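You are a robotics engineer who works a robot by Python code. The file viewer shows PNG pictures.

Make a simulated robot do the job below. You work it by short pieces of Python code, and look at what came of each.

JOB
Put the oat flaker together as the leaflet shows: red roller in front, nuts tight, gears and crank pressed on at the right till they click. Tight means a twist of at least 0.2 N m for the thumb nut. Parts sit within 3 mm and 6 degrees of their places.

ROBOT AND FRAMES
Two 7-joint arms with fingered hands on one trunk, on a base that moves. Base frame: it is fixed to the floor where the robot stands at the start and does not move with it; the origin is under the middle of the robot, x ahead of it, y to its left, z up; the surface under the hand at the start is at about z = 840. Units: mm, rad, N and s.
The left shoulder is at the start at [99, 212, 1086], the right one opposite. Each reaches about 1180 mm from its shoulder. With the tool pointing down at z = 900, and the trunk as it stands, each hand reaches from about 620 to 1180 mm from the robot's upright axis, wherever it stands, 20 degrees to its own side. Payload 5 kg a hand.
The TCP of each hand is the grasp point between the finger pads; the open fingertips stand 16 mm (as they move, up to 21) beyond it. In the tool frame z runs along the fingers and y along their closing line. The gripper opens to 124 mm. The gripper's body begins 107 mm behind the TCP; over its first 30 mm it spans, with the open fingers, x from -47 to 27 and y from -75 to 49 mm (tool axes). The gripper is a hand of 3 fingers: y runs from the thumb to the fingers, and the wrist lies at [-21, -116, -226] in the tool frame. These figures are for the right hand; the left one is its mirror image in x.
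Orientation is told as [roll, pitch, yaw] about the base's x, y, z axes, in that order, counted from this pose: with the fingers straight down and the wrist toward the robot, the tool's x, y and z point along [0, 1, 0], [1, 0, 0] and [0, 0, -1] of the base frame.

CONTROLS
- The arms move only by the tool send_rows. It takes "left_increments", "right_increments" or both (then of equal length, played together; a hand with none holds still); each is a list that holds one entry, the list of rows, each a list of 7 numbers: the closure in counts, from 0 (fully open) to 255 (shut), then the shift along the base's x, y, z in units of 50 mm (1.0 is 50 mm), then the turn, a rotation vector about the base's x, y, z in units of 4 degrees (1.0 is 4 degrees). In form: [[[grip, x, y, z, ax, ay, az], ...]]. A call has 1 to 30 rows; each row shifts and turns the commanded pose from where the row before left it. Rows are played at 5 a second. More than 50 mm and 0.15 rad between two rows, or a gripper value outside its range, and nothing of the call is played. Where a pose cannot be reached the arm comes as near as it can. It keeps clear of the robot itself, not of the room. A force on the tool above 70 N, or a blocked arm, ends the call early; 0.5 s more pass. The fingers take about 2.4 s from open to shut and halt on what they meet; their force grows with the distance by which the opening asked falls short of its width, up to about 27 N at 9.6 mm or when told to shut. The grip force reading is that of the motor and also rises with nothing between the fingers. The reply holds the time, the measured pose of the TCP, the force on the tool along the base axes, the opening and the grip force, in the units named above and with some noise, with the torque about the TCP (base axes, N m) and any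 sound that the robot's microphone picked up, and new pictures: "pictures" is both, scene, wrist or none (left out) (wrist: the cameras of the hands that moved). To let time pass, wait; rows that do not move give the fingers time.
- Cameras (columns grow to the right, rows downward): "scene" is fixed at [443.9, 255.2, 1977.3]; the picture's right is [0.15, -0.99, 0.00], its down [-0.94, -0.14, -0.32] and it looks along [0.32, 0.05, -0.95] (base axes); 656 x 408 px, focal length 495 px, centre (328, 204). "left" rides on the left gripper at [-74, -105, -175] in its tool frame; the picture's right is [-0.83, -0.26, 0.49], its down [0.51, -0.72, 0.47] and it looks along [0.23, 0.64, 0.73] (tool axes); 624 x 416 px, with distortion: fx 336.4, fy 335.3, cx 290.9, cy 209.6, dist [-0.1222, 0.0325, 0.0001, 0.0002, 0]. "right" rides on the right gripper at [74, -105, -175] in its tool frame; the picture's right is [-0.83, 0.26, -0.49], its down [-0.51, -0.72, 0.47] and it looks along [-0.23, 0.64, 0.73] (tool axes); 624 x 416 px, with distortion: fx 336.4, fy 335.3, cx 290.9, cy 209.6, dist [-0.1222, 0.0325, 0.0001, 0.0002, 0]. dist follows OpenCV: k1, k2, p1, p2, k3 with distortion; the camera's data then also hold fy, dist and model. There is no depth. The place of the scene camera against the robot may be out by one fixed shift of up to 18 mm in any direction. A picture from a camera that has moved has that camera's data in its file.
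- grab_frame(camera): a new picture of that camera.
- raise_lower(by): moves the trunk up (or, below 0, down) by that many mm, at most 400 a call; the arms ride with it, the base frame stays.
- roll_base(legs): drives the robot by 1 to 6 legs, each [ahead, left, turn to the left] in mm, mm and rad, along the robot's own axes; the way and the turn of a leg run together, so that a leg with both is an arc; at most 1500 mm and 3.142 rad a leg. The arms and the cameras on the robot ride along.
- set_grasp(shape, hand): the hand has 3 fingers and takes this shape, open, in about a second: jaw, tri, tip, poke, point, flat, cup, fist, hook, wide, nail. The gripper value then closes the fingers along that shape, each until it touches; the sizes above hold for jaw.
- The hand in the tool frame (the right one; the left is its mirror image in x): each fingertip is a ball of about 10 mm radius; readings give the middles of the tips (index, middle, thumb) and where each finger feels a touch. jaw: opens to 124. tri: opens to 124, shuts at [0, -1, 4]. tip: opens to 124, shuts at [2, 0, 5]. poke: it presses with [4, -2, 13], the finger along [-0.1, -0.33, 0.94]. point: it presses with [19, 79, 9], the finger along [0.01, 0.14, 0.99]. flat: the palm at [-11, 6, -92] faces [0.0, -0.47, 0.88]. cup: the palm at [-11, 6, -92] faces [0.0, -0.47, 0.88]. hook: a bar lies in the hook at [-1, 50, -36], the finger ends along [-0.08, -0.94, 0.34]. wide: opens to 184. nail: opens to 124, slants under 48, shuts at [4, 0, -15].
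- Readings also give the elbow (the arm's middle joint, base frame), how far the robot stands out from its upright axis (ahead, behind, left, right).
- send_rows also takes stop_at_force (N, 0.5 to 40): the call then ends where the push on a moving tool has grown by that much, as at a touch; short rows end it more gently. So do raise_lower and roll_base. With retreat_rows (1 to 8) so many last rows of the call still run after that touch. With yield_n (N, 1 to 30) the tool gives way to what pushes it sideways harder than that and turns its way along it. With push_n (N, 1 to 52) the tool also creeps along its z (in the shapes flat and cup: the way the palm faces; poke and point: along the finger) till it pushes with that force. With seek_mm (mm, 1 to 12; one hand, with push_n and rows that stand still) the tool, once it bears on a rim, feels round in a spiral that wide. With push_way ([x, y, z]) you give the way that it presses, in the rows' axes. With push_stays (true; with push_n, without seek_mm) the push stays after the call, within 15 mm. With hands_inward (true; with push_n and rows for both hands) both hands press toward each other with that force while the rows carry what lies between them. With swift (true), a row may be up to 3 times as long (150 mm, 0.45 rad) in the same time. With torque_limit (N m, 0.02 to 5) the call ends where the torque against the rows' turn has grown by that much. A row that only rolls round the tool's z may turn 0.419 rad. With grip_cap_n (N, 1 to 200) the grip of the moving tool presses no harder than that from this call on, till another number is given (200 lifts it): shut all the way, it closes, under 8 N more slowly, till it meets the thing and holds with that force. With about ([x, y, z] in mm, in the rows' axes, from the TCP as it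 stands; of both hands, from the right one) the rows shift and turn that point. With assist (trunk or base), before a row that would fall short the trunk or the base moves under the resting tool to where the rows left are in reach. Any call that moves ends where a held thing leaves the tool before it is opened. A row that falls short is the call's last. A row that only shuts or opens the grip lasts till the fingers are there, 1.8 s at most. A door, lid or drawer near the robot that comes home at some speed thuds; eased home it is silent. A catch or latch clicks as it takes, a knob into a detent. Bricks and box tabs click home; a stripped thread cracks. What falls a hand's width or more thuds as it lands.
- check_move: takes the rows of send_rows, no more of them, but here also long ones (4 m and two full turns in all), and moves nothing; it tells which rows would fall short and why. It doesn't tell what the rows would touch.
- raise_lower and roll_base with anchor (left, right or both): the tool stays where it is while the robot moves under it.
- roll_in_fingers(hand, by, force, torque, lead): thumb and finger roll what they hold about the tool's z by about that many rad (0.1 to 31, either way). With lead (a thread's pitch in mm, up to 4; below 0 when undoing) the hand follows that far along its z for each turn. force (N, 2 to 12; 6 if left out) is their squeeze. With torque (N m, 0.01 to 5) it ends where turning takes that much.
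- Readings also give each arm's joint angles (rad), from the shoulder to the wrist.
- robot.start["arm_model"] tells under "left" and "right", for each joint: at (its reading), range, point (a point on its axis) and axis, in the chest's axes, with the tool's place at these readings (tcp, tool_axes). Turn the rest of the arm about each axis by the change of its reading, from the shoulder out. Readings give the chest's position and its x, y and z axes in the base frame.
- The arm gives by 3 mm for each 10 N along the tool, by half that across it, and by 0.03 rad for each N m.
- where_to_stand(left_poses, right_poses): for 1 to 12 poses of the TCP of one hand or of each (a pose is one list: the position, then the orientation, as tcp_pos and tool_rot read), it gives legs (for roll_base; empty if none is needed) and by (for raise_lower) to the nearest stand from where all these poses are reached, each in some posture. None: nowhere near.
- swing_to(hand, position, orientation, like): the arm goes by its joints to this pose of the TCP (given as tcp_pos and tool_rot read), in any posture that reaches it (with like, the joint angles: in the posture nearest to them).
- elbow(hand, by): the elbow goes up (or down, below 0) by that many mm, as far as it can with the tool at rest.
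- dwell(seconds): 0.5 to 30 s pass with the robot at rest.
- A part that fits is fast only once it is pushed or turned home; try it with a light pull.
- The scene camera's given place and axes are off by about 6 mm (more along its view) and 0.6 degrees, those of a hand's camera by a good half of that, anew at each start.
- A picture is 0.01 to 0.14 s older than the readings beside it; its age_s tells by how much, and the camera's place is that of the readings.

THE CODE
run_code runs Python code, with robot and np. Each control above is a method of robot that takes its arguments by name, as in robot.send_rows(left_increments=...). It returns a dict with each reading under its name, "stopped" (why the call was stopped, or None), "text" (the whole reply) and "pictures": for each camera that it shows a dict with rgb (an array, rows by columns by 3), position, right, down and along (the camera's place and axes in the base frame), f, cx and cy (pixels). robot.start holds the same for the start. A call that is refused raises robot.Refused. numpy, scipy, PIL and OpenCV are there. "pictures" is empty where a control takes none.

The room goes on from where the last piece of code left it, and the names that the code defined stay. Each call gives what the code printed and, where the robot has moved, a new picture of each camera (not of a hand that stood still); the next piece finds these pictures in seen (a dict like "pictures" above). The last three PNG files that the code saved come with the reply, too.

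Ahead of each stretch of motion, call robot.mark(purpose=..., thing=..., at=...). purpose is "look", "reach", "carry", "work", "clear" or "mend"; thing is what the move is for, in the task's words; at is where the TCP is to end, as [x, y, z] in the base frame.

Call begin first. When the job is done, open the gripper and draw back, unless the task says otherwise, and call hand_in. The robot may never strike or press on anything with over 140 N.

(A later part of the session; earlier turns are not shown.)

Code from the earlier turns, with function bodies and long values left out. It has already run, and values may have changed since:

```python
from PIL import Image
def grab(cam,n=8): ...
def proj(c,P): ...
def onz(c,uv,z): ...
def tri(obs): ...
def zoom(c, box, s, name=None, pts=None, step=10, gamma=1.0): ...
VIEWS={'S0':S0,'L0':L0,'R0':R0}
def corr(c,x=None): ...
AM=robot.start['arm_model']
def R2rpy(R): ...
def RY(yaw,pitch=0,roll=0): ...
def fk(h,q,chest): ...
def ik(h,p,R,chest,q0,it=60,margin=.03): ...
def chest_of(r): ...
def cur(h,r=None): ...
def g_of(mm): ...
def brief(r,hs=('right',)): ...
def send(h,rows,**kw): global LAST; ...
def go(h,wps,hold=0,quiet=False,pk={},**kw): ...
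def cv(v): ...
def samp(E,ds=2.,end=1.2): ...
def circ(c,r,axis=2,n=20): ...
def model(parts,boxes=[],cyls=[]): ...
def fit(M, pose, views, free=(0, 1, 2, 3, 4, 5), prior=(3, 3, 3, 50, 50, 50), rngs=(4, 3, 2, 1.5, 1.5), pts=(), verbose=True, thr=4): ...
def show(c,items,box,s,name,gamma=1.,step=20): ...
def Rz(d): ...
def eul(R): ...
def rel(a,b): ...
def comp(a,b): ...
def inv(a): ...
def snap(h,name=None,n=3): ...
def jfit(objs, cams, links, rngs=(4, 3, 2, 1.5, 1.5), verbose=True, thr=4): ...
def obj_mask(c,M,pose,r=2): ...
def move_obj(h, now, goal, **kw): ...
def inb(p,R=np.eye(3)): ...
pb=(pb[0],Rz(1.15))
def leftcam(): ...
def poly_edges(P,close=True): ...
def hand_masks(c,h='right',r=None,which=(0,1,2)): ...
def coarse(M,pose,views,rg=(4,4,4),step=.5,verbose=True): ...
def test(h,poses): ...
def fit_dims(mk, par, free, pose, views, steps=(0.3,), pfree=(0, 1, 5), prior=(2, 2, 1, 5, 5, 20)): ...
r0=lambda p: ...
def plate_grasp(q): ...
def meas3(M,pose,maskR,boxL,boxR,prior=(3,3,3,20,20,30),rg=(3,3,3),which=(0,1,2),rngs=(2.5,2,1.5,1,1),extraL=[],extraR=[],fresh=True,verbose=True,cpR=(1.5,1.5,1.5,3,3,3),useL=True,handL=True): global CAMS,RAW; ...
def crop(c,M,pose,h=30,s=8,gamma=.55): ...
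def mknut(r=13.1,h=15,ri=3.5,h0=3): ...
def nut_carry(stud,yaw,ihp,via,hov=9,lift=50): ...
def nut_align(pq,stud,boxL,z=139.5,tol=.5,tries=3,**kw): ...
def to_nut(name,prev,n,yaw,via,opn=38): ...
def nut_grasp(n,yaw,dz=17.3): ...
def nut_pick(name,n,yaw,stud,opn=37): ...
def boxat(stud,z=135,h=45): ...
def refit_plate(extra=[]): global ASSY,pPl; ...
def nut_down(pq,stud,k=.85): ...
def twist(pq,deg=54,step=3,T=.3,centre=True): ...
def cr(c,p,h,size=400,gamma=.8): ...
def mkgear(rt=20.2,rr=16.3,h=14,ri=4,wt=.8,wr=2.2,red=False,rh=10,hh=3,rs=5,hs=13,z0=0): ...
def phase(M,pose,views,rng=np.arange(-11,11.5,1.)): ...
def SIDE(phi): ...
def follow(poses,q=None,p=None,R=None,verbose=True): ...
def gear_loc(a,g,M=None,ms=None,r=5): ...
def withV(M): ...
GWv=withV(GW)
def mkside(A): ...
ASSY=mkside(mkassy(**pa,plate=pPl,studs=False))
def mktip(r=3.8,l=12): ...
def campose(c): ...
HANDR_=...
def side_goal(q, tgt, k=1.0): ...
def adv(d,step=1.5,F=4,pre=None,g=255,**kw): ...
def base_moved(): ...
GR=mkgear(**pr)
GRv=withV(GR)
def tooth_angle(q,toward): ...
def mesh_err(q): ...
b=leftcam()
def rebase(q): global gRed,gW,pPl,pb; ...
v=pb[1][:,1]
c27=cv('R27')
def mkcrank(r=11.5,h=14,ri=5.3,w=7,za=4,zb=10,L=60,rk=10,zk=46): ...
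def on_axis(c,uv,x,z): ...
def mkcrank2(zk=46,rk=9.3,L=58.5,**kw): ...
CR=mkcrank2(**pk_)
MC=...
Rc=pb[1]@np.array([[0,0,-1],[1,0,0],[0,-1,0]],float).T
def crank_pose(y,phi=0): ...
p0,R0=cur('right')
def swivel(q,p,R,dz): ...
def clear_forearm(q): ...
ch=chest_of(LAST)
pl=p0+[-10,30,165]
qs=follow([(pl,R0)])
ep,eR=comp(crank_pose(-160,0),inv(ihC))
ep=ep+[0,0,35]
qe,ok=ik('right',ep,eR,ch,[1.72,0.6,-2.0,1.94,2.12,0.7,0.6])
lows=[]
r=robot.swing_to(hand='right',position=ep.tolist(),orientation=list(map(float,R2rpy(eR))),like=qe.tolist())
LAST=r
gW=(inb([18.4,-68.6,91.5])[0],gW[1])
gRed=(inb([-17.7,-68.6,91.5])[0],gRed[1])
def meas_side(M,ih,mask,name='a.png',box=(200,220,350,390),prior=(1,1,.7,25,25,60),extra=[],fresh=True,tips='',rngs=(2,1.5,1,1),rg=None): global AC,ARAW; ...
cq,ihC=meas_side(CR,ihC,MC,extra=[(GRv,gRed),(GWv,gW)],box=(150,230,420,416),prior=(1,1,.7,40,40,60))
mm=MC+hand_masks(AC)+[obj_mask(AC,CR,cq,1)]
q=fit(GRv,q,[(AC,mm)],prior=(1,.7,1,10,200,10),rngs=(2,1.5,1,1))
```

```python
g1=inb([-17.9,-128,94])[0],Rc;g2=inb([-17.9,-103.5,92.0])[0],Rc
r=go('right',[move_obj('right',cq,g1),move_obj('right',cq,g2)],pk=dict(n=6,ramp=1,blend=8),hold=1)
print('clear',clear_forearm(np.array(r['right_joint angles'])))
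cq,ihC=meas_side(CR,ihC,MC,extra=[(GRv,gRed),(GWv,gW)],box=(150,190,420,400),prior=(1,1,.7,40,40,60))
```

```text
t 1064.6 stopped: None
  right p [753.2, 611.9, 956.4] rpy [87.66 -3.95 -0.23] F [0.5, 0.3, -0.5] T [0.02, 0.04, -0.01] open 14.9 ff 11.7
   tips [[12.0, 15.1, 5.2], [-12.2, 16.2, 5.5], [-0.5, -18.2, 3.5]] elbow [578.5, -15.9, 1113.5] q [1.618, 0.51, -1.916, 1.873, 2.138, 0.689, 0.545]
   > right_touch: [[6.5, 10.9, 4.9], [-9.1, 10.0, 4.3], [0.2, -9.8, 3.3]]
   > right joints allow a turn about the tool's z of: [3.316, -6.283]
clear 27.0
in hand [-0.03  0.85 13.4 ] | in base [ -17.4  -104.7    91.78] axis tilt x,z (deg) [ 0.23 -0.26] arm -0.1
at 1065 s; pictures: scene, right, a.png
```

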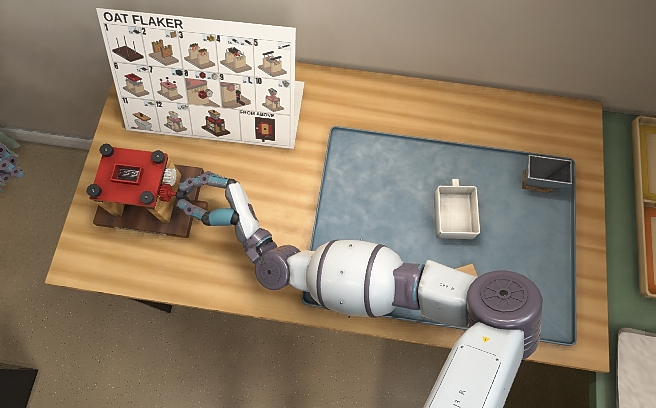

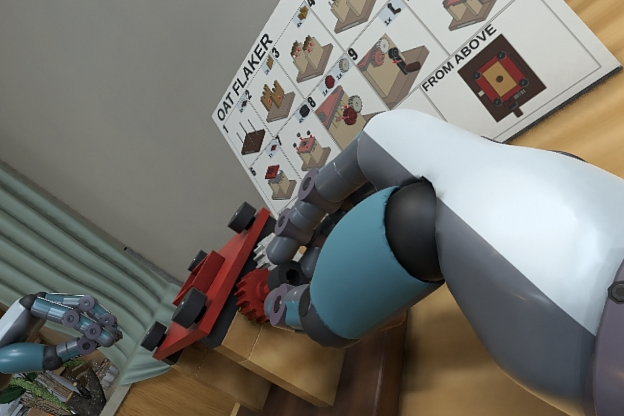

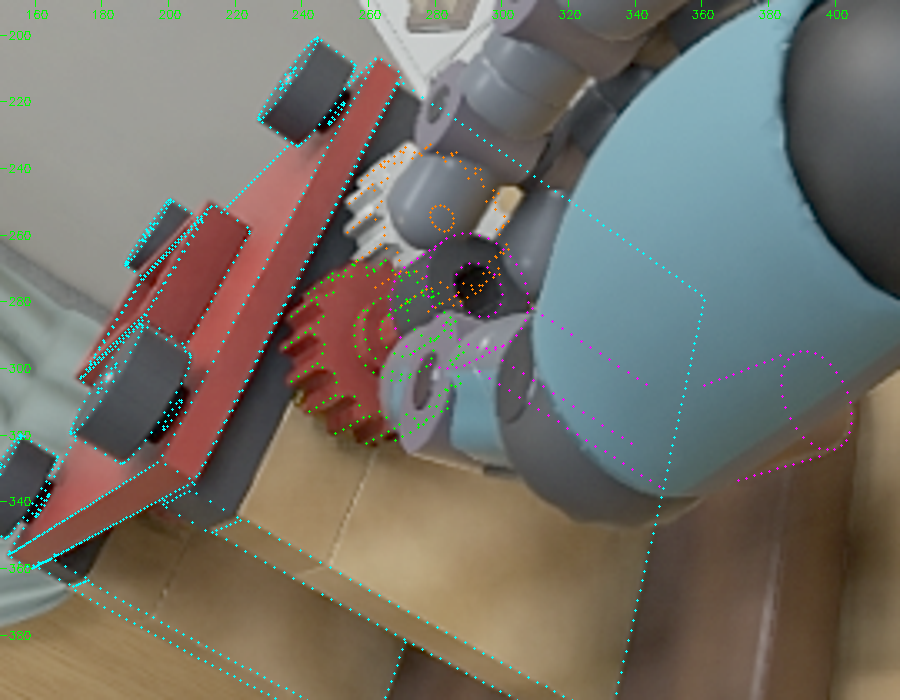

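```python
robot.mark(purpose='work',thing='crank',at=(cur('right')[0]+v*19).tolist())
qb=rel(pb,cq)[0]
r=adv(13,pre=[-17.9-qb[0],3,92.0-qb[2]],F=4)
cq,ihC=meas_side(CR,ihC,MC,extra=[(GRv,gRed),(GWv,gW)],box=(150,190,420,400),prior=(1,1,1,50,50,60))
```

```text
t 1068.1 stopped: None
  right p [751.5, 628.2, 955.6] rpy [87.66 -3.95 -0.23] F [-1.3, -2.6, -0.2] T [0.03, 0.03, 0.05] open 15.1 ff 12.2
   tips [[12.2, 16.5, 4.9], [-12.2, 16.2, 5.5], [-0.5, -18.2, 3.5]] elbow [583.7, -0.5, 1109.5] q [1.613, 0.48, -1.909, 1.861, 2.162, 0.696, 0.52]
   > right_touch: [[6.9, 10.8, 4.3], [-8.8, 10.1, 4.4], [-0.3, -10.0, 4.3]]
   > right joints allow a turn about the tool's z of: [3.316, -6.283]
in hand [ 0.33  0.8  12.88] | in base [-18.17 -89.6   92.25] axis tilt x,z (deg) [0.54 0.61] arm 0.3
at 1069 s; pictures: scene, right, a.png
```

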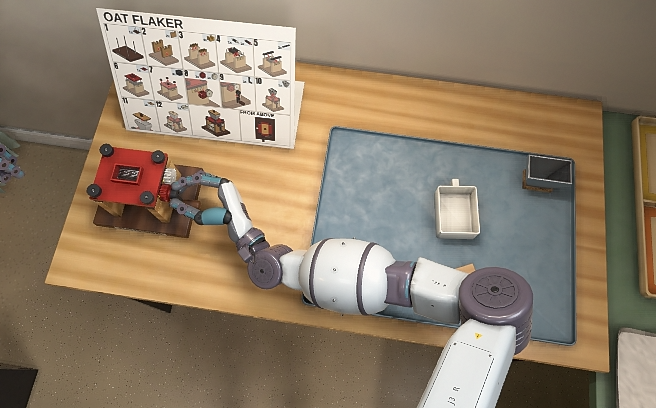

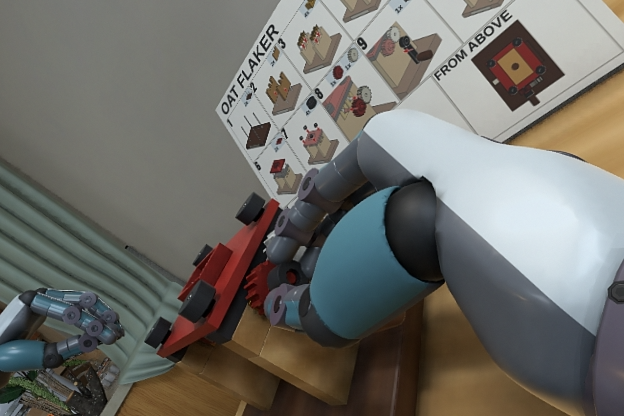

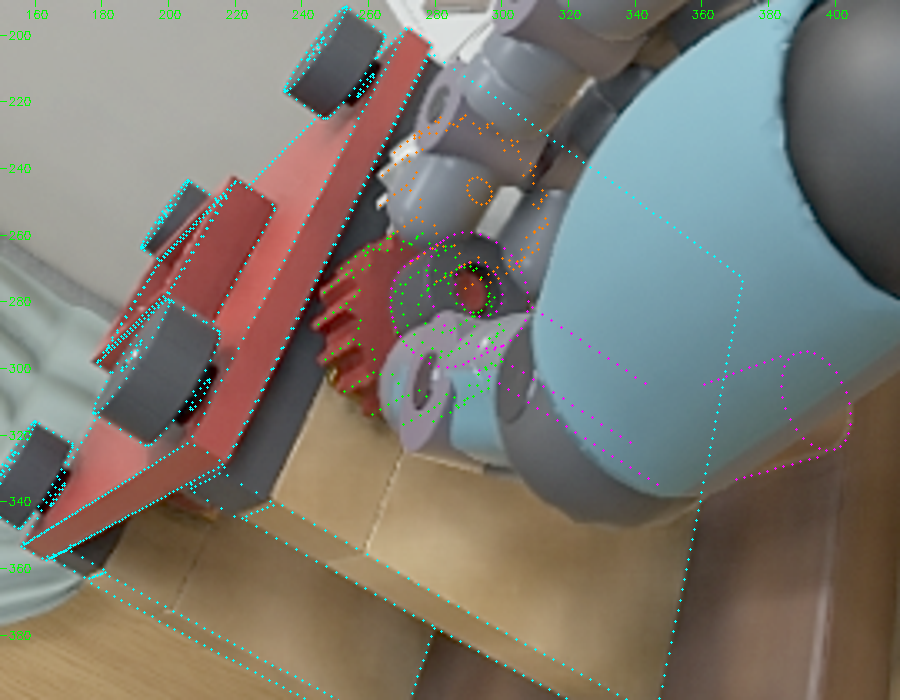

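```python
r=adv(7,step=1,F=8)
cq,ihC=meas_side(CR,ihC,MC,extra=[(GRv,gRed),(GWv,gW)],box=(150,190,420,400),prior=(1,1,1,50,50,60))
base_moved();
```

```text
t 1072.8 stopped: stopped in row 7 (right hand): the force on the tool changed by as much as was asked; the commanded pose now lies on the row's line, as far along as the tool got
  right p [752.4, 630.3, 957.3] rpy [87.66 -3.95 -0.23] F [0.4, -4.8, -0.5] T [0.03, -0.02, 0.03] open 15.6 ff 11.9
   tips [[12.0, 14.5, 3.9], [-12.2, 15.9, 4.0], [-0.5, -18.2, 3.5]] elbow [586.5, -5.9, 1107.4] q [1.611, 0.478, -1.906, 1.859, 2.166, 0.695, 0.517]
   > right_touch: [[6.8, 10.8, 5.4], [-8.8, 9.0, 4.0], [-0.5, -10.1, 2.7]]
   > right joints allow a turn about the tool's z of: [3.316, -6.283]
   > heard: snap
   > stopped in row 7 (right hand): the force on the tool changed by as much as was asked; the commanded pose now lies on the row's line, as far along as the tool got
in hand [ 0.16  0.49 12.43] | in base [-18.04 -88.53  92.59] axis tilt x,z (deg) [0.24 0.29] arm 0.1
flaker moved [-0.03  0.62  0.  ] [0.   0.   0.05]
at 1075 s; pictures: scene, a.png
```

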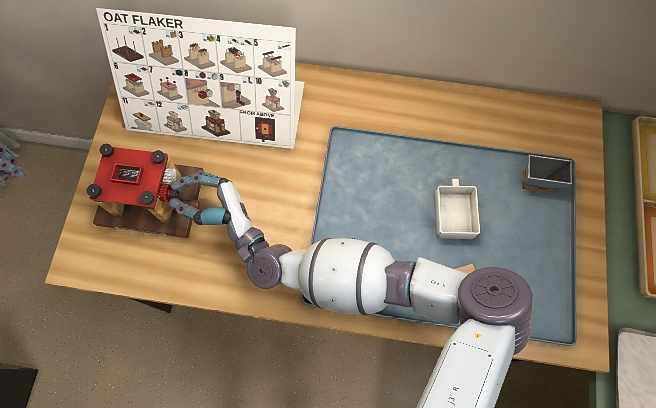

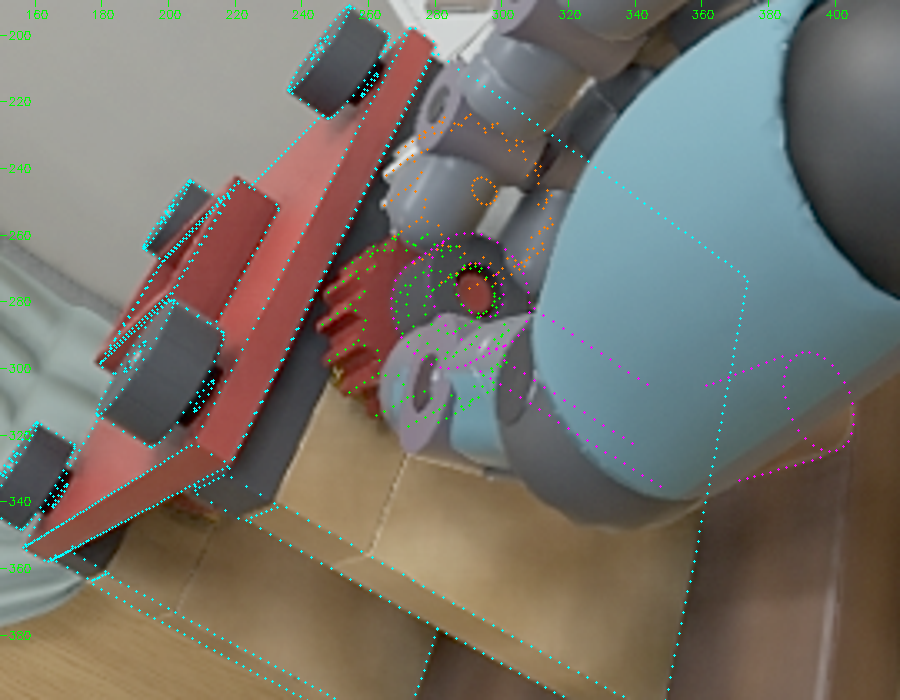

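```python
r=send('right',[[255]+(-v*1.8/50).tolist()+[0,0,0]]);print(r['right_force'],r['right_tcp_pos'])
r=adv(-6,step=1,F=4.5)
cq,ihC=meas_side(CR,ihC,MC,extra=[(GRv,gRed),(GWv,gW)],box=(230,230,340,330),prior=(1,1,1,50,50,60))
```

```text
[-1.4, -1.1, 1.6] [752.1, 630.0, 957.3]
t 1079.6 stopped: stopped in row 6 (right hand): the force on the tool changed by as much as was asked; the commanded pose now lies on the row's line, as far along as the tool got
  right p [751.0, 625.4, 957.6] rpy [87.66 -3.95 -0.34] F [0.0, 1.6, 0.7] T [0.01, -0.03, -0.02] open 15.2 ff 11.6
   tips [[11.2, 16.0, 5.3], [-12.3, 16.8, 4.3], [-0.5, -18.2, 3.5]] elbow [582.8, -4.7, 1107.8] q [1.607, 0.487, -1.902, 1.864, 2.162, 0.693, 0.515]
   > right_touch: [[6.5, 12.2, 5.1], [-9.7, 10.1, 5.0], [-0.4, -10.0, 2.8]]
   > right joints allow a turn about the tool's z of: [3.316, -6.283]
   > stopped in row 6 (right hand): the force on the tool changed by as much as was asked; the commanded pose now lies on the row's line, as far along as the tool got
in hand [ 0.42  0.69 12.53] | in base [-18.86 -91.79  92.9 ] axis tilt x,z (deg) [0.72 1.4 ] arm -0.3
at 1080 s; pictures: scene, right, a.png
```

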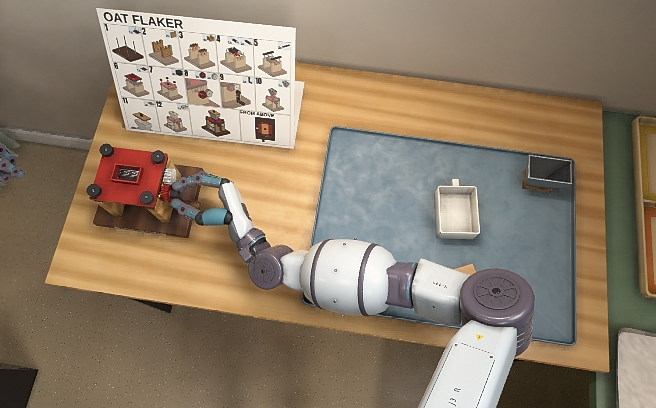

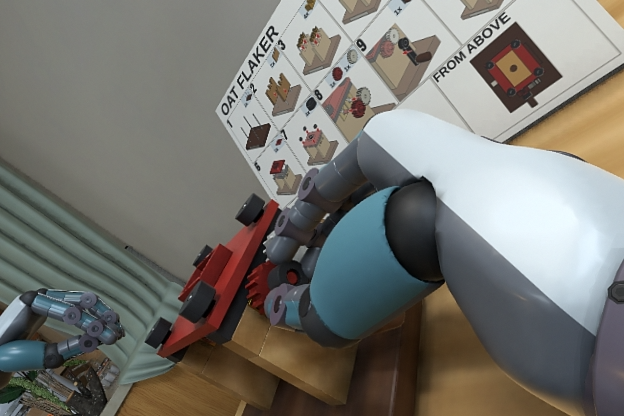

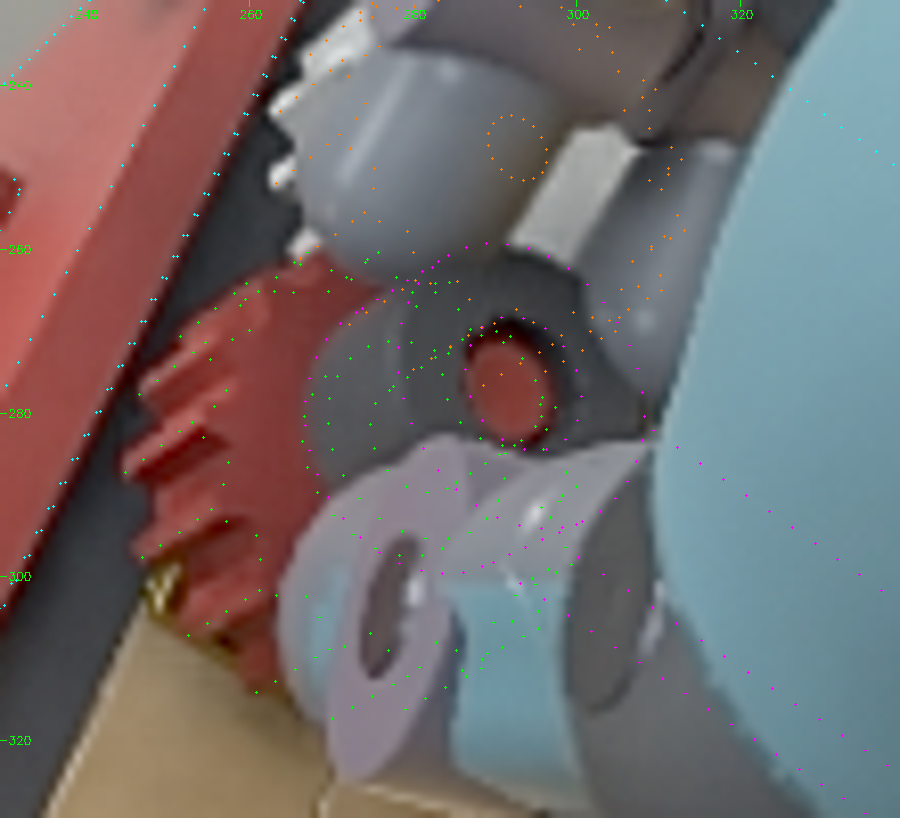

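```python
b2=leftcam()
Image.fromarray(np.hstack([zoom(b,(405,205,475,270),7,gamma=.7),zoom(b2,(405,205,475,270),7,gamma=.7)])).save('a.png')
END=model([circ(np.zeros(3),5,1,20)])
for nm,c in (('before',b),('now',b2)):
    for x in (18.2,-17.7):
        q=coarse(END,inb([x,68.5,91.4]),[(c,[])],(0,4,0),verbose=False);q=fit(END,q,[(c,[])],free=(1,),rngs=(1.5,1),verbose=False);print(nm,x,rel(pb,q)[0][1].round(1))
```

```text
before 18.2 70.3
before -17.7 70.5
now 18.2 70.3
now -17.7 68.0
at 1082 s; pictures: a.png
```

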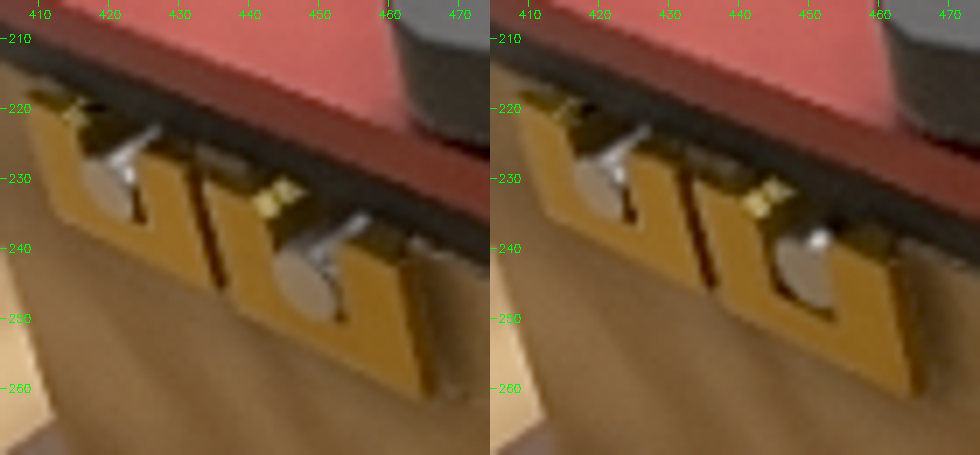

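```python
r=send('right',[[255]+(v*1.4/50).tolist()+[0,0,0]]*2,stop_at_force=7);print(r['stopped'],r['right_force'],r['right_tcp_pos'])
p0,R0=cur('right')
robot.mark(purpose='clear',thing='crank',at=(p0-v*55).tolist())
r=send('right',[[g_of(33),0,0,0,0,0,0]]);print(r['right_opening'],r['right_force'],r.get('right_touch'))
b2=leftcam()
for x in (18.2,-17.7):
    q=coarse(END,inb([x,69,91.4]),[(b2,[])],(0,4,0),verbose=False);q=fit(END,q,[(b2,[])],free=(1,),rngs=(1.5,1),verbose=False);print(x,rel(pb,q)[0][1].round(1))
Image.fromarray(zoom(c27,(230,0,380,150),6.5,gamma=.7)).save('a.png')
H=(958,-172,895);ims=[]
for k in VIEWS:
    c=cv(k);u=proj(c,np.array([H],float))[0]
    if 20<u[0]<604 and 10<u[1]<410: print(k,u.round(0),np.linalg.norm(c['position']-H).round(0),end=' | ')
Image.fromarray(np.hstack([cr(cv('S0'),H,32,480),cr(cv('R0'),H,70,480)])).save('b.png')
```

```text
None [0.9, -2.6, 1.9] [751.2, 625.8, 957.4]
32.4 [-0.6, 1.1, 0.8] None
18.2 70.3
-17.7 68.1
S0 [547. 170.] 1245.0 | R0 [273. 277.] 522.0 | S1 [547. 170.] 1245.0 | R2 [447. 356.] 486.0 | R3 [515. 344.] 448.0 | R4 [514. 344.] 448.0 | R7 [447. 400.] 461.0 | R8 [513. 392.] 414.0 | R11 [393. 343.] 268.0 | R12 [436. 339.] 243.0 | R13 [429. 286.] 309.0 | R15 [553. 259.] 636.0 | R16 [577. 248.] 622.0 | R17 [538. 264.] 639.0 | R18 [576. 254.] 627.0 | R19 [539. 230.] 678.0 | R20 [457. 316.] 324.0 | R22 [575. 360.] 511.0 | R23 [602. 360.] 504.0 | R25 [420. 352.] 265.0 | R27 [305.  70.] 358.0 | R28 [534. 206.] 626.0 |
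at 1088 s; pictures: scene, right, a.png, b.png
```

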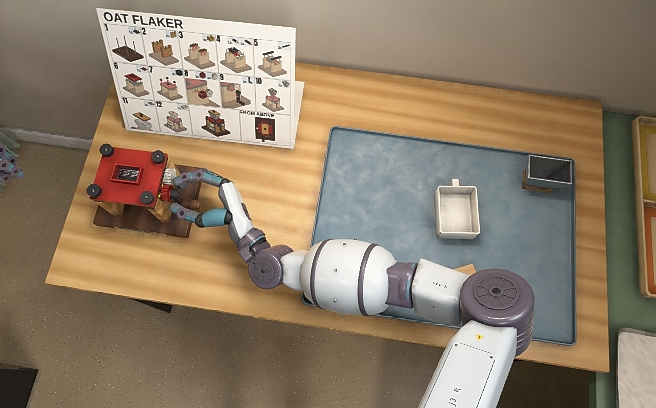

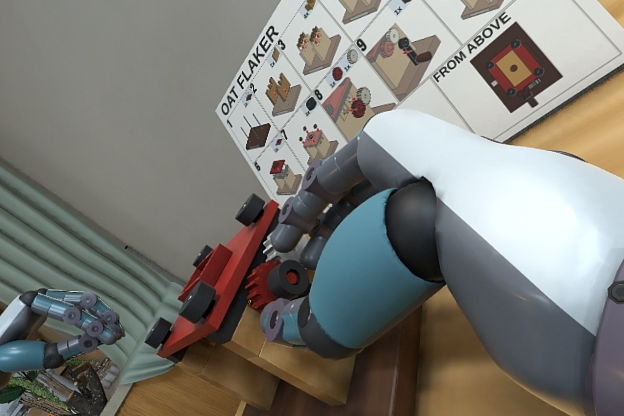

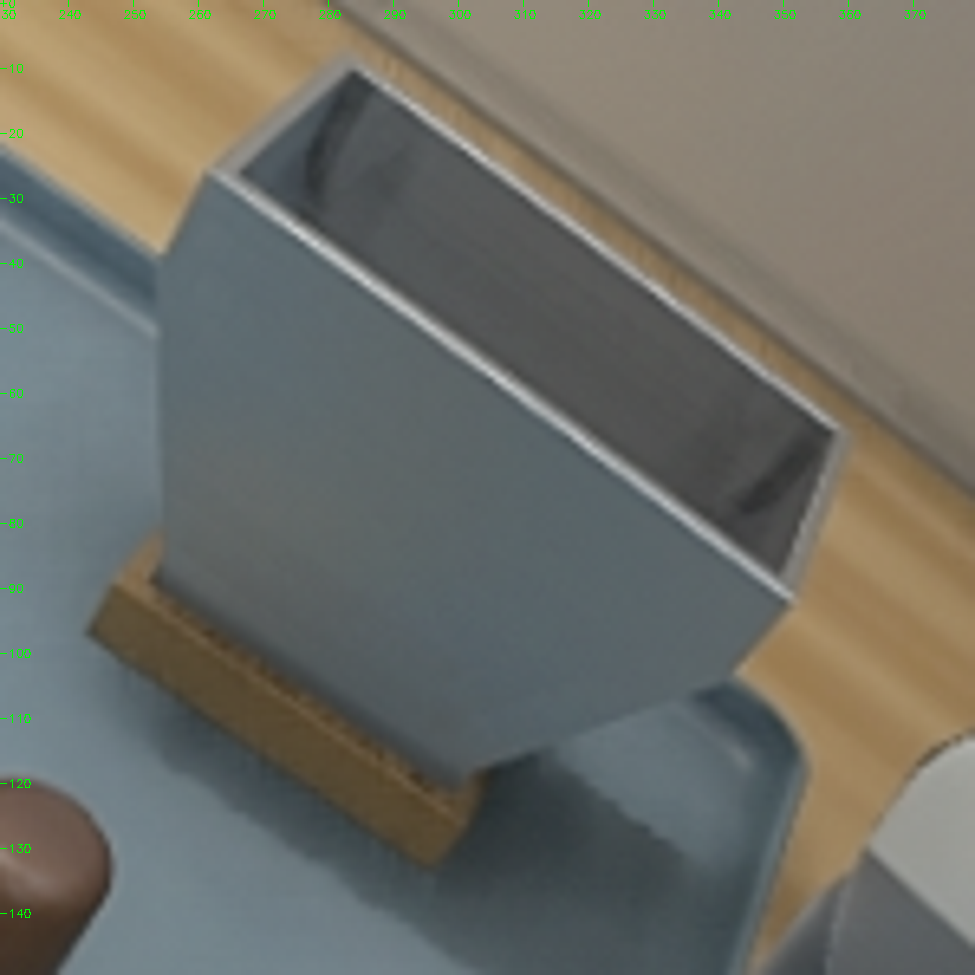

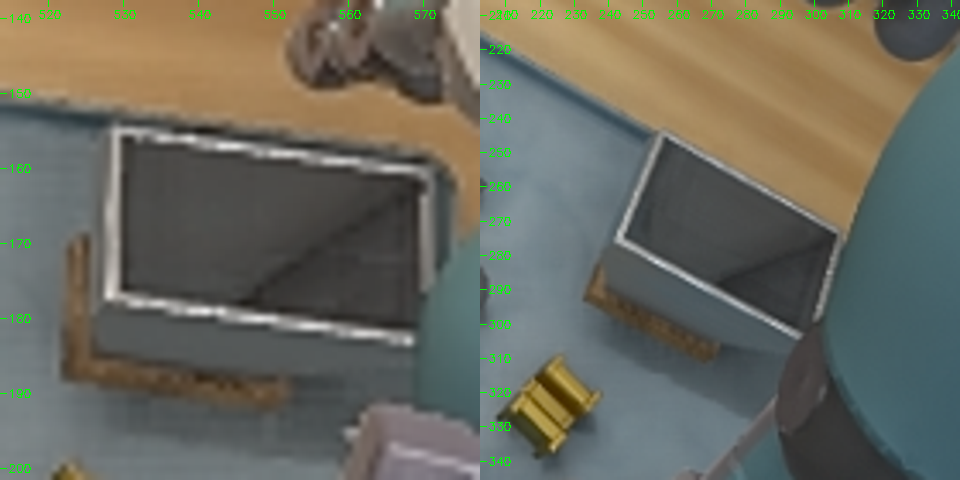

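```python
c0=cv('R0');s0=cv('S0')
def zp(x,y,box,s): return (box[0]+x/s-.5,box[1]+y/s-.5)
bx=(230,0)
fl,bl,br,fr=[zp(x,y,bx,6.5) for x,y in ((206,172),(343,55),(850,428),(793,600))]
u0=proj(c0,np.array([H],float))[0];b0=(int(u0[0]-70),int(u0[1]-70));s_=480/140
print(tri([(c27,fl),(c0,zp(616-480,238,b0,s_))]),tri([(c27,bl),(c0,zp(661-480,131,b0,s_))]),tri([(c27,br),(c0,zp(841-480,232,b0,s_))]))
for z in (920,925): print([onz(c27,u,z).round(1).tolist() for u in (fl,bl,br,fr)])
```

```text
(array([ 921.39, -119.48,  923.59]), [[-0.2, -0.0], [0.1, 0.0]]) (array([ 975.67, -119.76,  924.41]), [[-0.5, -0.1], [0.4, 0.0]]) (array([ 974.87, -213.01,  926.17]), [[-0.9, -0.2], [0.6, 0.1]])
[[928.8, -118.4, 920.0], [987.0, -118.7, 920.0], [991.1, -216.1, 920.0], [930.7, -217.0, 920.0]]
[[918.7, -120.1, 925.0], [974.9, -120.3, 925.0], [978.8, -214.3, 925.0], [920.5, -215.2, 925.0]]
at 1088 s; pictures: none, as the robot has not moved
```

```python
def mkhop(A=48,B=28,a=25,b=15,Ht=77.5,hb=15,hs=16,w=2):
    # origin at the spout's bottom centre; long axis y
    L=[(b,a,0),(b,a,hs),(B,A,Ht-hb),(B,A,Ht)];E=[]
    sg=[(-1,-1),(1,-1),(1,1),(-1,1)]
    for k,(x,y,z) in enumerate(L):
        if k in (0,3): E+=poly_edges([(i*x,j*y,z) for i,j in sg])
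        if k<3: E+=[(np.array([i*x,j*y,z],float),np.array([i*L[k+1][0],j*L[k+1][1],L[k+1][2]],float)) for i,j in sg]
    E+=poly_edges([(i*(B-w),j*(A-w),Ht) for i,j in sg])
    Bx=[((-b,-a,0),(b,a,hs)),((-B,-A,Ht-hb),(B,A,Ht))]
    for t in np.linspace(0,1,14,endpoint=False):
        x,y,z=b+(B-b)*t,a+(A-a)*t,hs+(Ht-hb-hs)*t;Bx.append(((-x+.3,-y+.3,z),(x-.3,y-.3,Ht-1)))
    return model([samp(E,2.5)],boxes=Bx)
ph=dict(A=47.5,B=27.5,a=25,b=15,Ht=77.5,hb=15,hs=16,w=2);HOP=mkhop(**ph)
hp=(np.array([948.5,-167,846.7]),Rz(0.))
ms27=[np.array([(238,98),(250,83),(256,86),(303,118),(306,124),(297,140)],np.float32)]
ms0=[np.array([(304,300),(308,272),(330,240),(400,240),(400,340),(290,340)],np.float32),np.array([(228,292),(238,280),(276,305),(272,316)],np.float32)]
VH=[(c27,ms27),(c0,ms0)]
for it in range(2):
    O,C=jfit([(HOP,hp,[3,3,.3,5,5,40])],[(c,[1.2,1.2,1.2,1,1,1]) for c,m in VH],[(0,i,m) for i,(c,m) in enumerate(VH)],rngs=(3,2,1.5,1),verbose=False);hp=O[0]
    ph=fit_dims(mkhop,ph,['A','B','a','b','Ht','hb','hs','w'],hp,[(C[0],ms27),(C[1],ms0)],pfree=(0,1),prior=(.7,.7,.3,5,5,20));HOP=mkhop(**ph)
print(hp[0],eul(hp[1]))
show(C[0],[(HOP,hp)],(230,0,380,150),6.5,'a.png',.7);show(C[1],[(HOP,hp)],(220,230,320,320),7,'b.png',.7)
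```

```text
{'A': np.float64(48.02), 'B': np.float64(27.34), 'a': np.float64(27.99), 'b': np.float64(16.48), 'Ht': np.float64(77.5), 'hb': np.float64(15.26), 'hs': np.float64(15.53), 'w': np.float64(3.12)} [[947.1, -167.3, 846.7], [946.8, -167.2, 846.7]]
{'A': np.float64(48.01), 'B': np.float64(27.35), 'a': np.float64(27.92), 'b': np.float64(16.51), 'Ht': np.float64(77.56), 'hb': np.float64(15.23), 'hs': np.float64(15.55), 'w': np.float64(3.13)} [[946.7, -167.3, 846.7], [946.8, -167.2, 846.7]]
[ 946.86 -167.26  846.72] [-0.01  0.05  0.01]
at 1088 s; pictures: a.png, b.png
```

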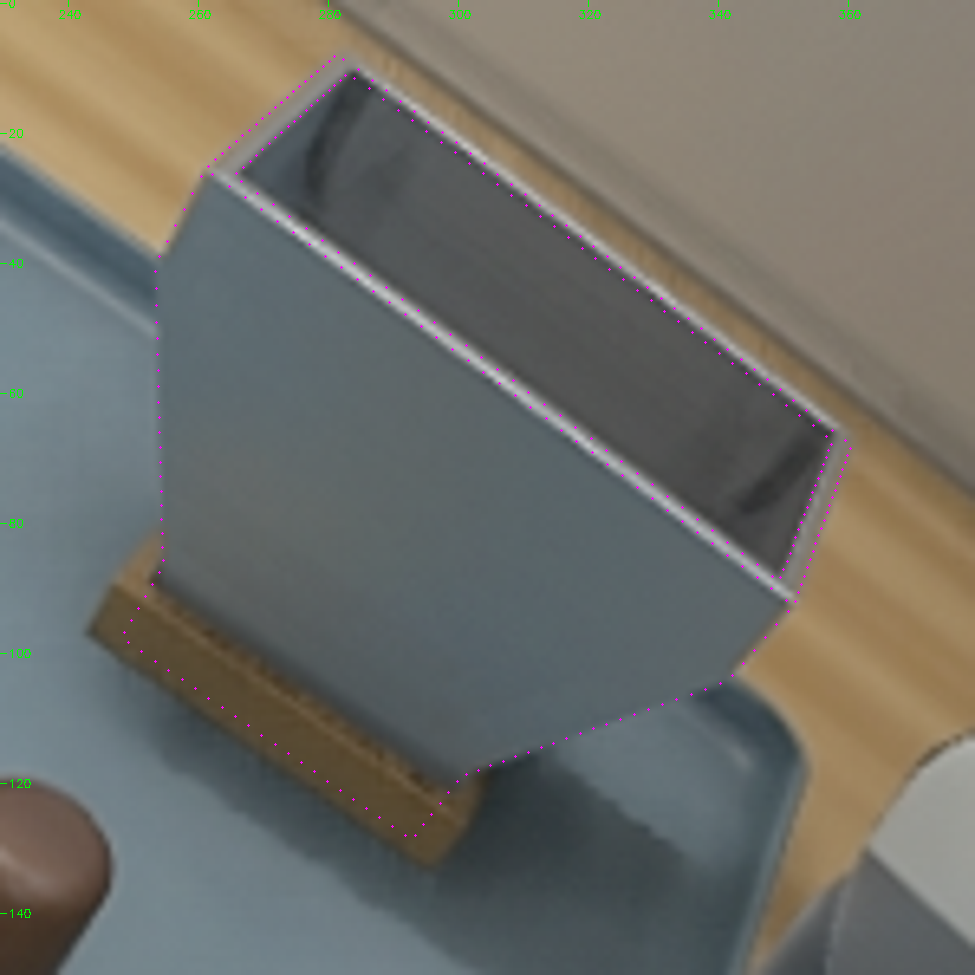

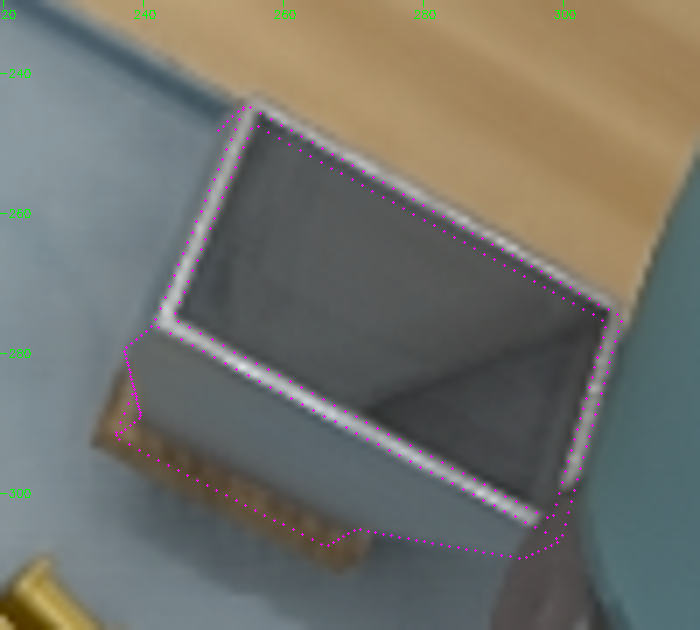

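```python
import inspect
s=grab('scene',4);Image.fromarray(s['rgb']).resize((1312,816),Image.LANCZOS).save('a.png')
b=leftcam();Image.fromarray(b['rgb']).resize((1248,832),Image.LANCZOS).save('b.png')
a=snap('right',None,2);Image.fromarray(a['rgb']).resize((1248,832),Image.LANCZOS).save('c.png')
print(cur('right'),ph,hp)
print({k:(np.round(v['position']).tolist()) for k,v in VIEWS.items()})
import os;print(os.listdir('.'))
```

```text
(array([751.3, 625.5, 957.6]), array([[-0.07,  1.  ,  0.01],
       [ 0.04, -0.  ,  1.  ],
       [ 1.  ,  0.07, -0.04]])) {'A': np.float64(48.00510527302869), 'B': np.float64(27.34626024598873), 'a': np.float64(27.916766951474653), 'b': np.float64(16.507815463993804), 'Ht': np.float64(77.56348964939927), 'hb': np.float64(15.233936698319042), 'hs': np.float64(15.550503930360902), 'w': np.float64(3.1254859547945757)} (array([ 946.86, -167.26,  846.72]), array([[ 1., -0.,  0.],
       [ 0.,  1.,  0.],
       [-0., -0.,  1.]]))
{'S0': [444.0, 255.0, 1977.0], 'L0': [454.0, 423.0, 1313.0], 'R0': [710.0, -21.0, 1329.0], 'S1': [444.0, 255.0, 1977.0], 'L1': [578.0, 823.0, 1312.0], 'R1': [830.0, 377.0, 1328.0], 'R2': [862.0, 212.0, 1179.0], 'R3': [860.0, 218.0, 1093.0], 'R4': [860.0, 219.0, 1093.0], 'R5': [694.0, 692.0, 1271.0], 'L5': [547.0, 951.0, 1149.0], 'R6': [693.0, 692.0, 1271.0], 'L6': [547.0, 952.0, 1150.0], 'R7': [612.0, -297.0, 1175.0], 'L7': [547.0, 952.0, 1150.0], 'R8': [615.0, -297.0, 1094.0], 'R9': [860.0, 387.0, 1071.0], 'R10': [863.0, 387.0, 1041.0], 'R11': [766.0, -210.0, 1078.0], 'R12': [765.0, -208.0, 1038.0], 'R13': [749.0, -318.0, 1070.0], 'R14': [710.0, -255.0, 1070.0], 'R15': [596.0, 317.0, 1082.0], 'R16': [596.0, 313.0, 1044.0], 'R17': [597.0, 313.0, 1106.0], 'R18': [586.0, 314.0, 1033.0], 'R19': [526.0, 318.0, 1078.0], 'R20':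 [865.0, 92.0, 1060.0], 'R21': [669.0, -217.0, 1063.0], 'R22': [705.0, 238.0, 1069.0], 'R23': [704.0, 239.0, 1044.0], 'R24': [633.0, 256.0, 1064.0], 'R25': [773.0, -80.0, 1062.0], 'R26': [549.0, -165.0, 1063.0], 'R27': [642.0, -164.0, 1062.0], 'R28': [757.0, 398.0, 1061.0], 'R29': [771.0, 408.0, 1086.0], 'R30': [771.0, 418.0, 1091.0], 'R31': [829.0, 418.0, 1060.0]}
['now.json', '.link', 't.png', '.new', 'a.png', '.mark', 'c.png', '.shown', 'printed.txt', 'pics', 'b.png']
at 1092 s; pictures: a.png, b.png, c.png
```

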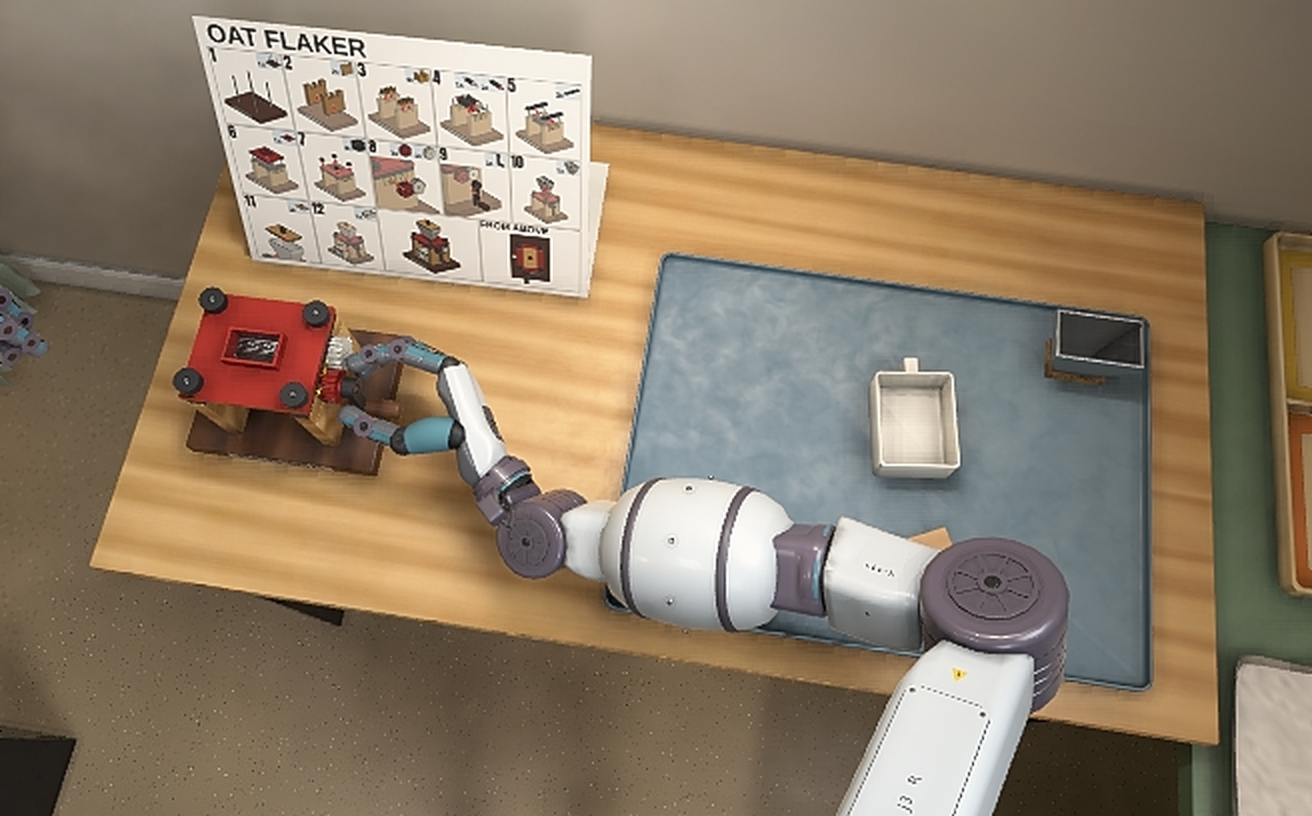

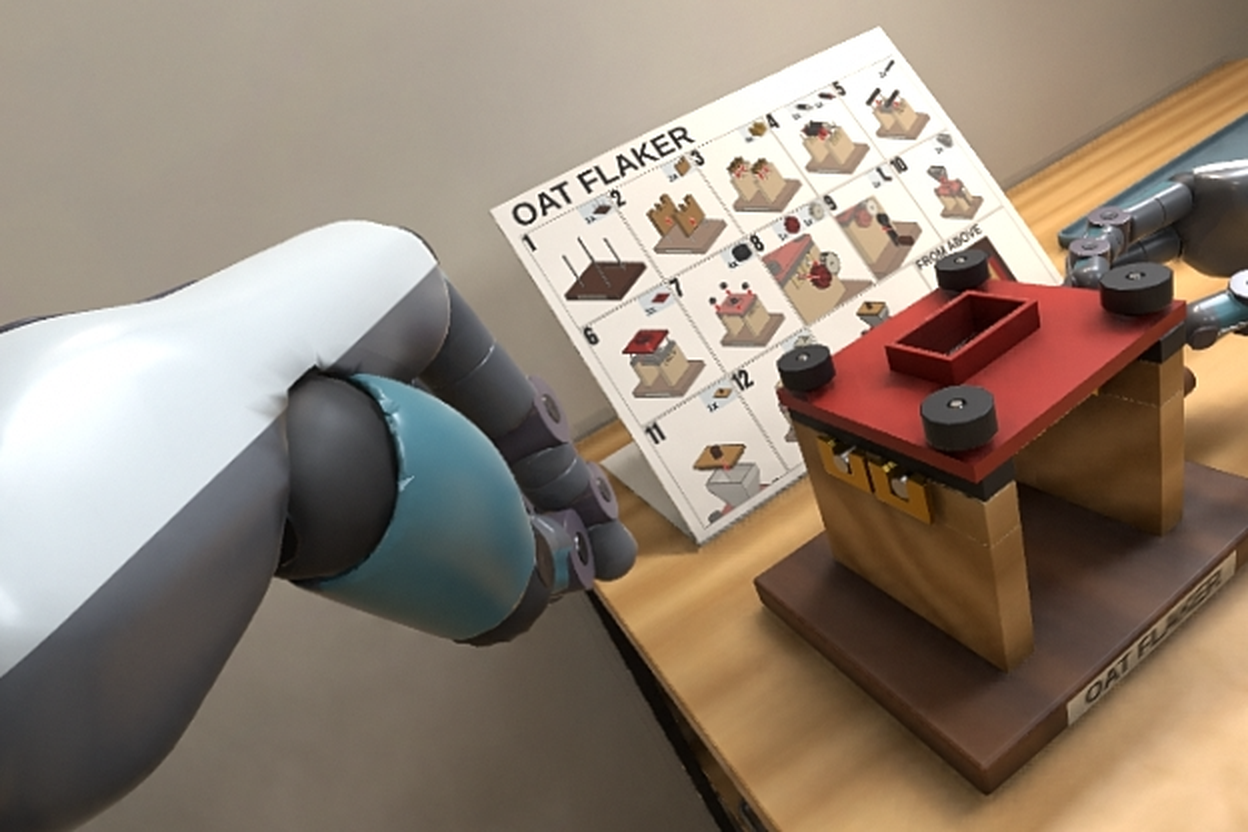

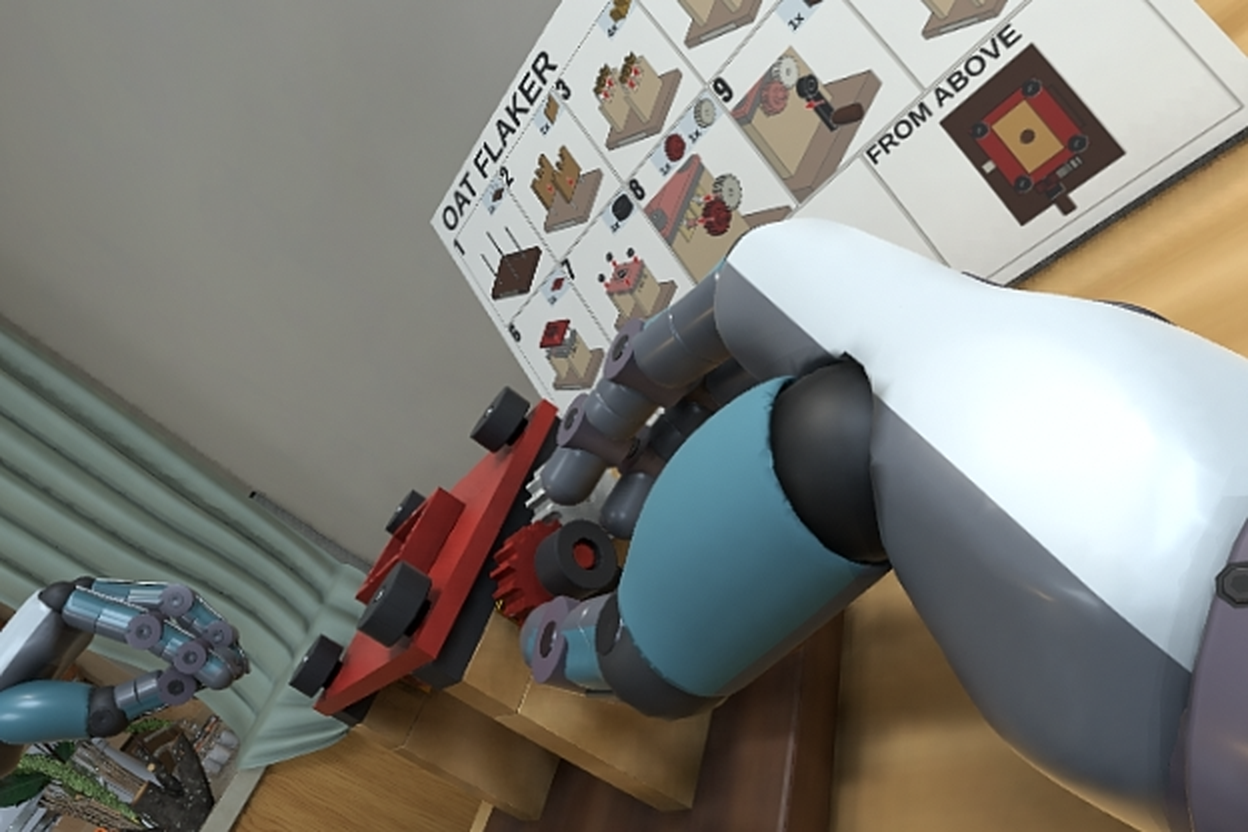

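```python
print(AM['right']['rg'].round(2))
ch=chest_of(LAST);print(ch[0])
q0=np.array(LAST['right_joint angles']);p0,R0=cur('right');v=pb[1][:,1]
hov=hp[0]+[0,0,77.5+45]
for yaw in (0,):
    q=follow([(p0-60*v,R0)])
    q1=follow([(p0-60*v,R0),(p0-130*v+[0,0,80],R0)])
    q2=follow([(p0-60*v,R0),(p0-130*v+[0,0,80],R0),(hov+[0,80,80],RY(yaw)),(hov,RY(yaw))])
    for qq in ([1.62,1.14,-1.46,1.38,1.80,-0.76,-0.56],[1.64,1.55,-1.59,1.69,1.40,-0.58,0.20]):
        q3,ok=ik('right',hov,RY(yaw),ch,qq);print(ok,q3.round(2),fk('right',q3,ch)[2][3].round())
    goal=pb[0]+[0,0,120+77-8]
    q4=follow([(hov+[0,0,120],RY(0)),(goal+[0,0,40],RY(0)),(goal,RY(0))],q3,hov,RY(0))
print(test('right',[(p0-60*v,R0),(p0-130*v+[0,0,80],R0),(hov+[0,80,80],RY(yaw)),(hov,RY(yaw))]))
```

```text
[[-1.15  2.97]
 [-0.4   2.57]
 [-2.57  2.57]
 [ 0.03  2.51]
 [-2.86  2.86]
 [-2.01  2.01]
 [-3.    3.  ]]
[ 162.8  404.  1288.1]
True q [ 1.61  0.61 -1.9   1.91  2.06  0.65  0.6 ] elbow [ 556.  -57. 1119.] wrist [636. 340. 938.] [670. 383. 938.]
True q [ 1.73  0.79 -1.89  2.07  2.11  0.56  0.61] elbow [ 523. -127. 1179.] wrist [ 637.  270. 1018.] [ 670.  314. 1018.]
True q [ 2.44  1.03 -2.49  1.37  1.76 -0.5   0.26] elbow [ 425. -210. 1371.] wrist [ 831. -188. 1195.] [ 864. -189. 1151.]
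True [ 1.83  1.17 -1.54  1.37  1.38 -0.82  0.26] [ 394. -236. 1248.]
True [ 1.78  1.17 -1.47  1.37  1.36 -0.84  0.25] [ 393. -236. 1240.]
True q [ 1.97 -0.09 -1.56  1.57  0.91 -1.63  1.63] elbow [ 653.  268. 1274.] wrist [ 653.  711. 1280.] [ 687.  711. 1236.]
right hand would fall short: row 3 (row 3: joint 3, 5 at its end (1 is at the shoulder); short by 319.0 mm and 0.785 rad; another posture of the arm reaches the last pose; with assist the robot looks for a place from which the rows are in reach)
right fingertips at the last pose, as now bent (base frame): [[974.0, -151.0, 964.0], [974.0, -177.0, 964.0], [921.0, -165.0, 964.0]]
at 1095 s; pictures: scene
```

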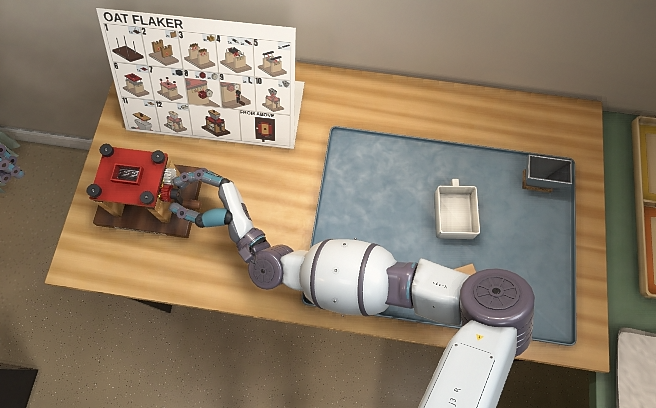

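```python
def jpath(qa,qb,n=12):
    for t in np.linspace(0,1,n+1):
        q=np.array(qa)*(1-t)+np.array(qb)*t;P,Q,pts,_=fk('right',q,ch)
        print(round(t,2),P.round(),np.degrees(R2rpy(Q)).round(),'wrist',pts[6].round(),'elb',pts[3].round())
hov=hp[0]+[0,0,77.5+70]
qa=follow([(p0-60*v,R0),(p0-110*v+[0,0,60],R0)])
qb,ok=ik('right',hov,RY(0),ch,[1.78,1.17,-1.6,1.37,1.5,-0.84,0.25]);print(ok,qb.round(2))
jpath(qa,qb)
```

```text
True q [ 1.7   0.74 -1.9   2.03  2.1   0.59  0.6 ] elbow [ 535. -108. 1164.] wrist [637. 290. 998.] [670. 333. 998.]
True [ 1.88  1.18 -1.56  1.37  1.4  -0.85  0.26]
0.0 [ 753.  516. 1018.] [88. -4. -0.] wrist [670. 333. 998.] elb [ 535. -108. 1164.]
0.08 [ 780.  493. 1010.] [81. -8.  2.] wrist [ 703.  308. 1005.] elb [ 527. -121. 1173.]
0.17 [ 808.  464. 1001.] [ 74. -12.   4.] wrist [ 734.  278. 1013.] elb [ 517. -134. 1183.]
0.25 [837. 428. 991.] [ 67. -14.   6.] wrist [ 763.  245. 1022.] elb [ 507. -147. 1192.]
0.33 [866. 386. 982.] [ 58. -16.   8.] wrist [ 790.  208. 1033.] elb [ 497. -159. 1200.]
0.42 [894. 336. 973.] [ 50. -16.  10.] wrist [ 814.  167. 1046.] elb [ 486. -170. 1209.]
0.5 [919. 279. 967.] [ 42. -16.  11.] wrist [ 835.  123. 1061.] elb [ 474. -181. 1217.]
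0.58 [941. 216. 963.] [ 34. -15.  12.] wrist [ 852.   76. 1077.] elb [ 462. -192. 1225.]
0.67 [958. 146. 962.] [ 26. -13.  11.] wrist [ 865.   26. 1094.] elb [ 449. -202. 1233.]
0.75 [968.  71. 965.] [ 19. -10.  10.] wrist [ 873.  -25. 1113.] elb [ 436. -212. 1240.]
0.83 [970.  -7. 971.] [12. -7.  8.] wrist [ 876.  -79. 1133.] elb [ 422. -221. 1247.]
0.92 [963. -87. 981.] [ 6. -4.  4.] wrist [ 873. -133. 1154.] elb [ 407. -229. 1253.]
1.0 [ 947. -167.  994.] [-0. -0. -0.] wrist [ 864. -188. 1176.] elb [ 392. -237. 1259.]
at 1095 s; pictures: none, as the robot has not moved
```

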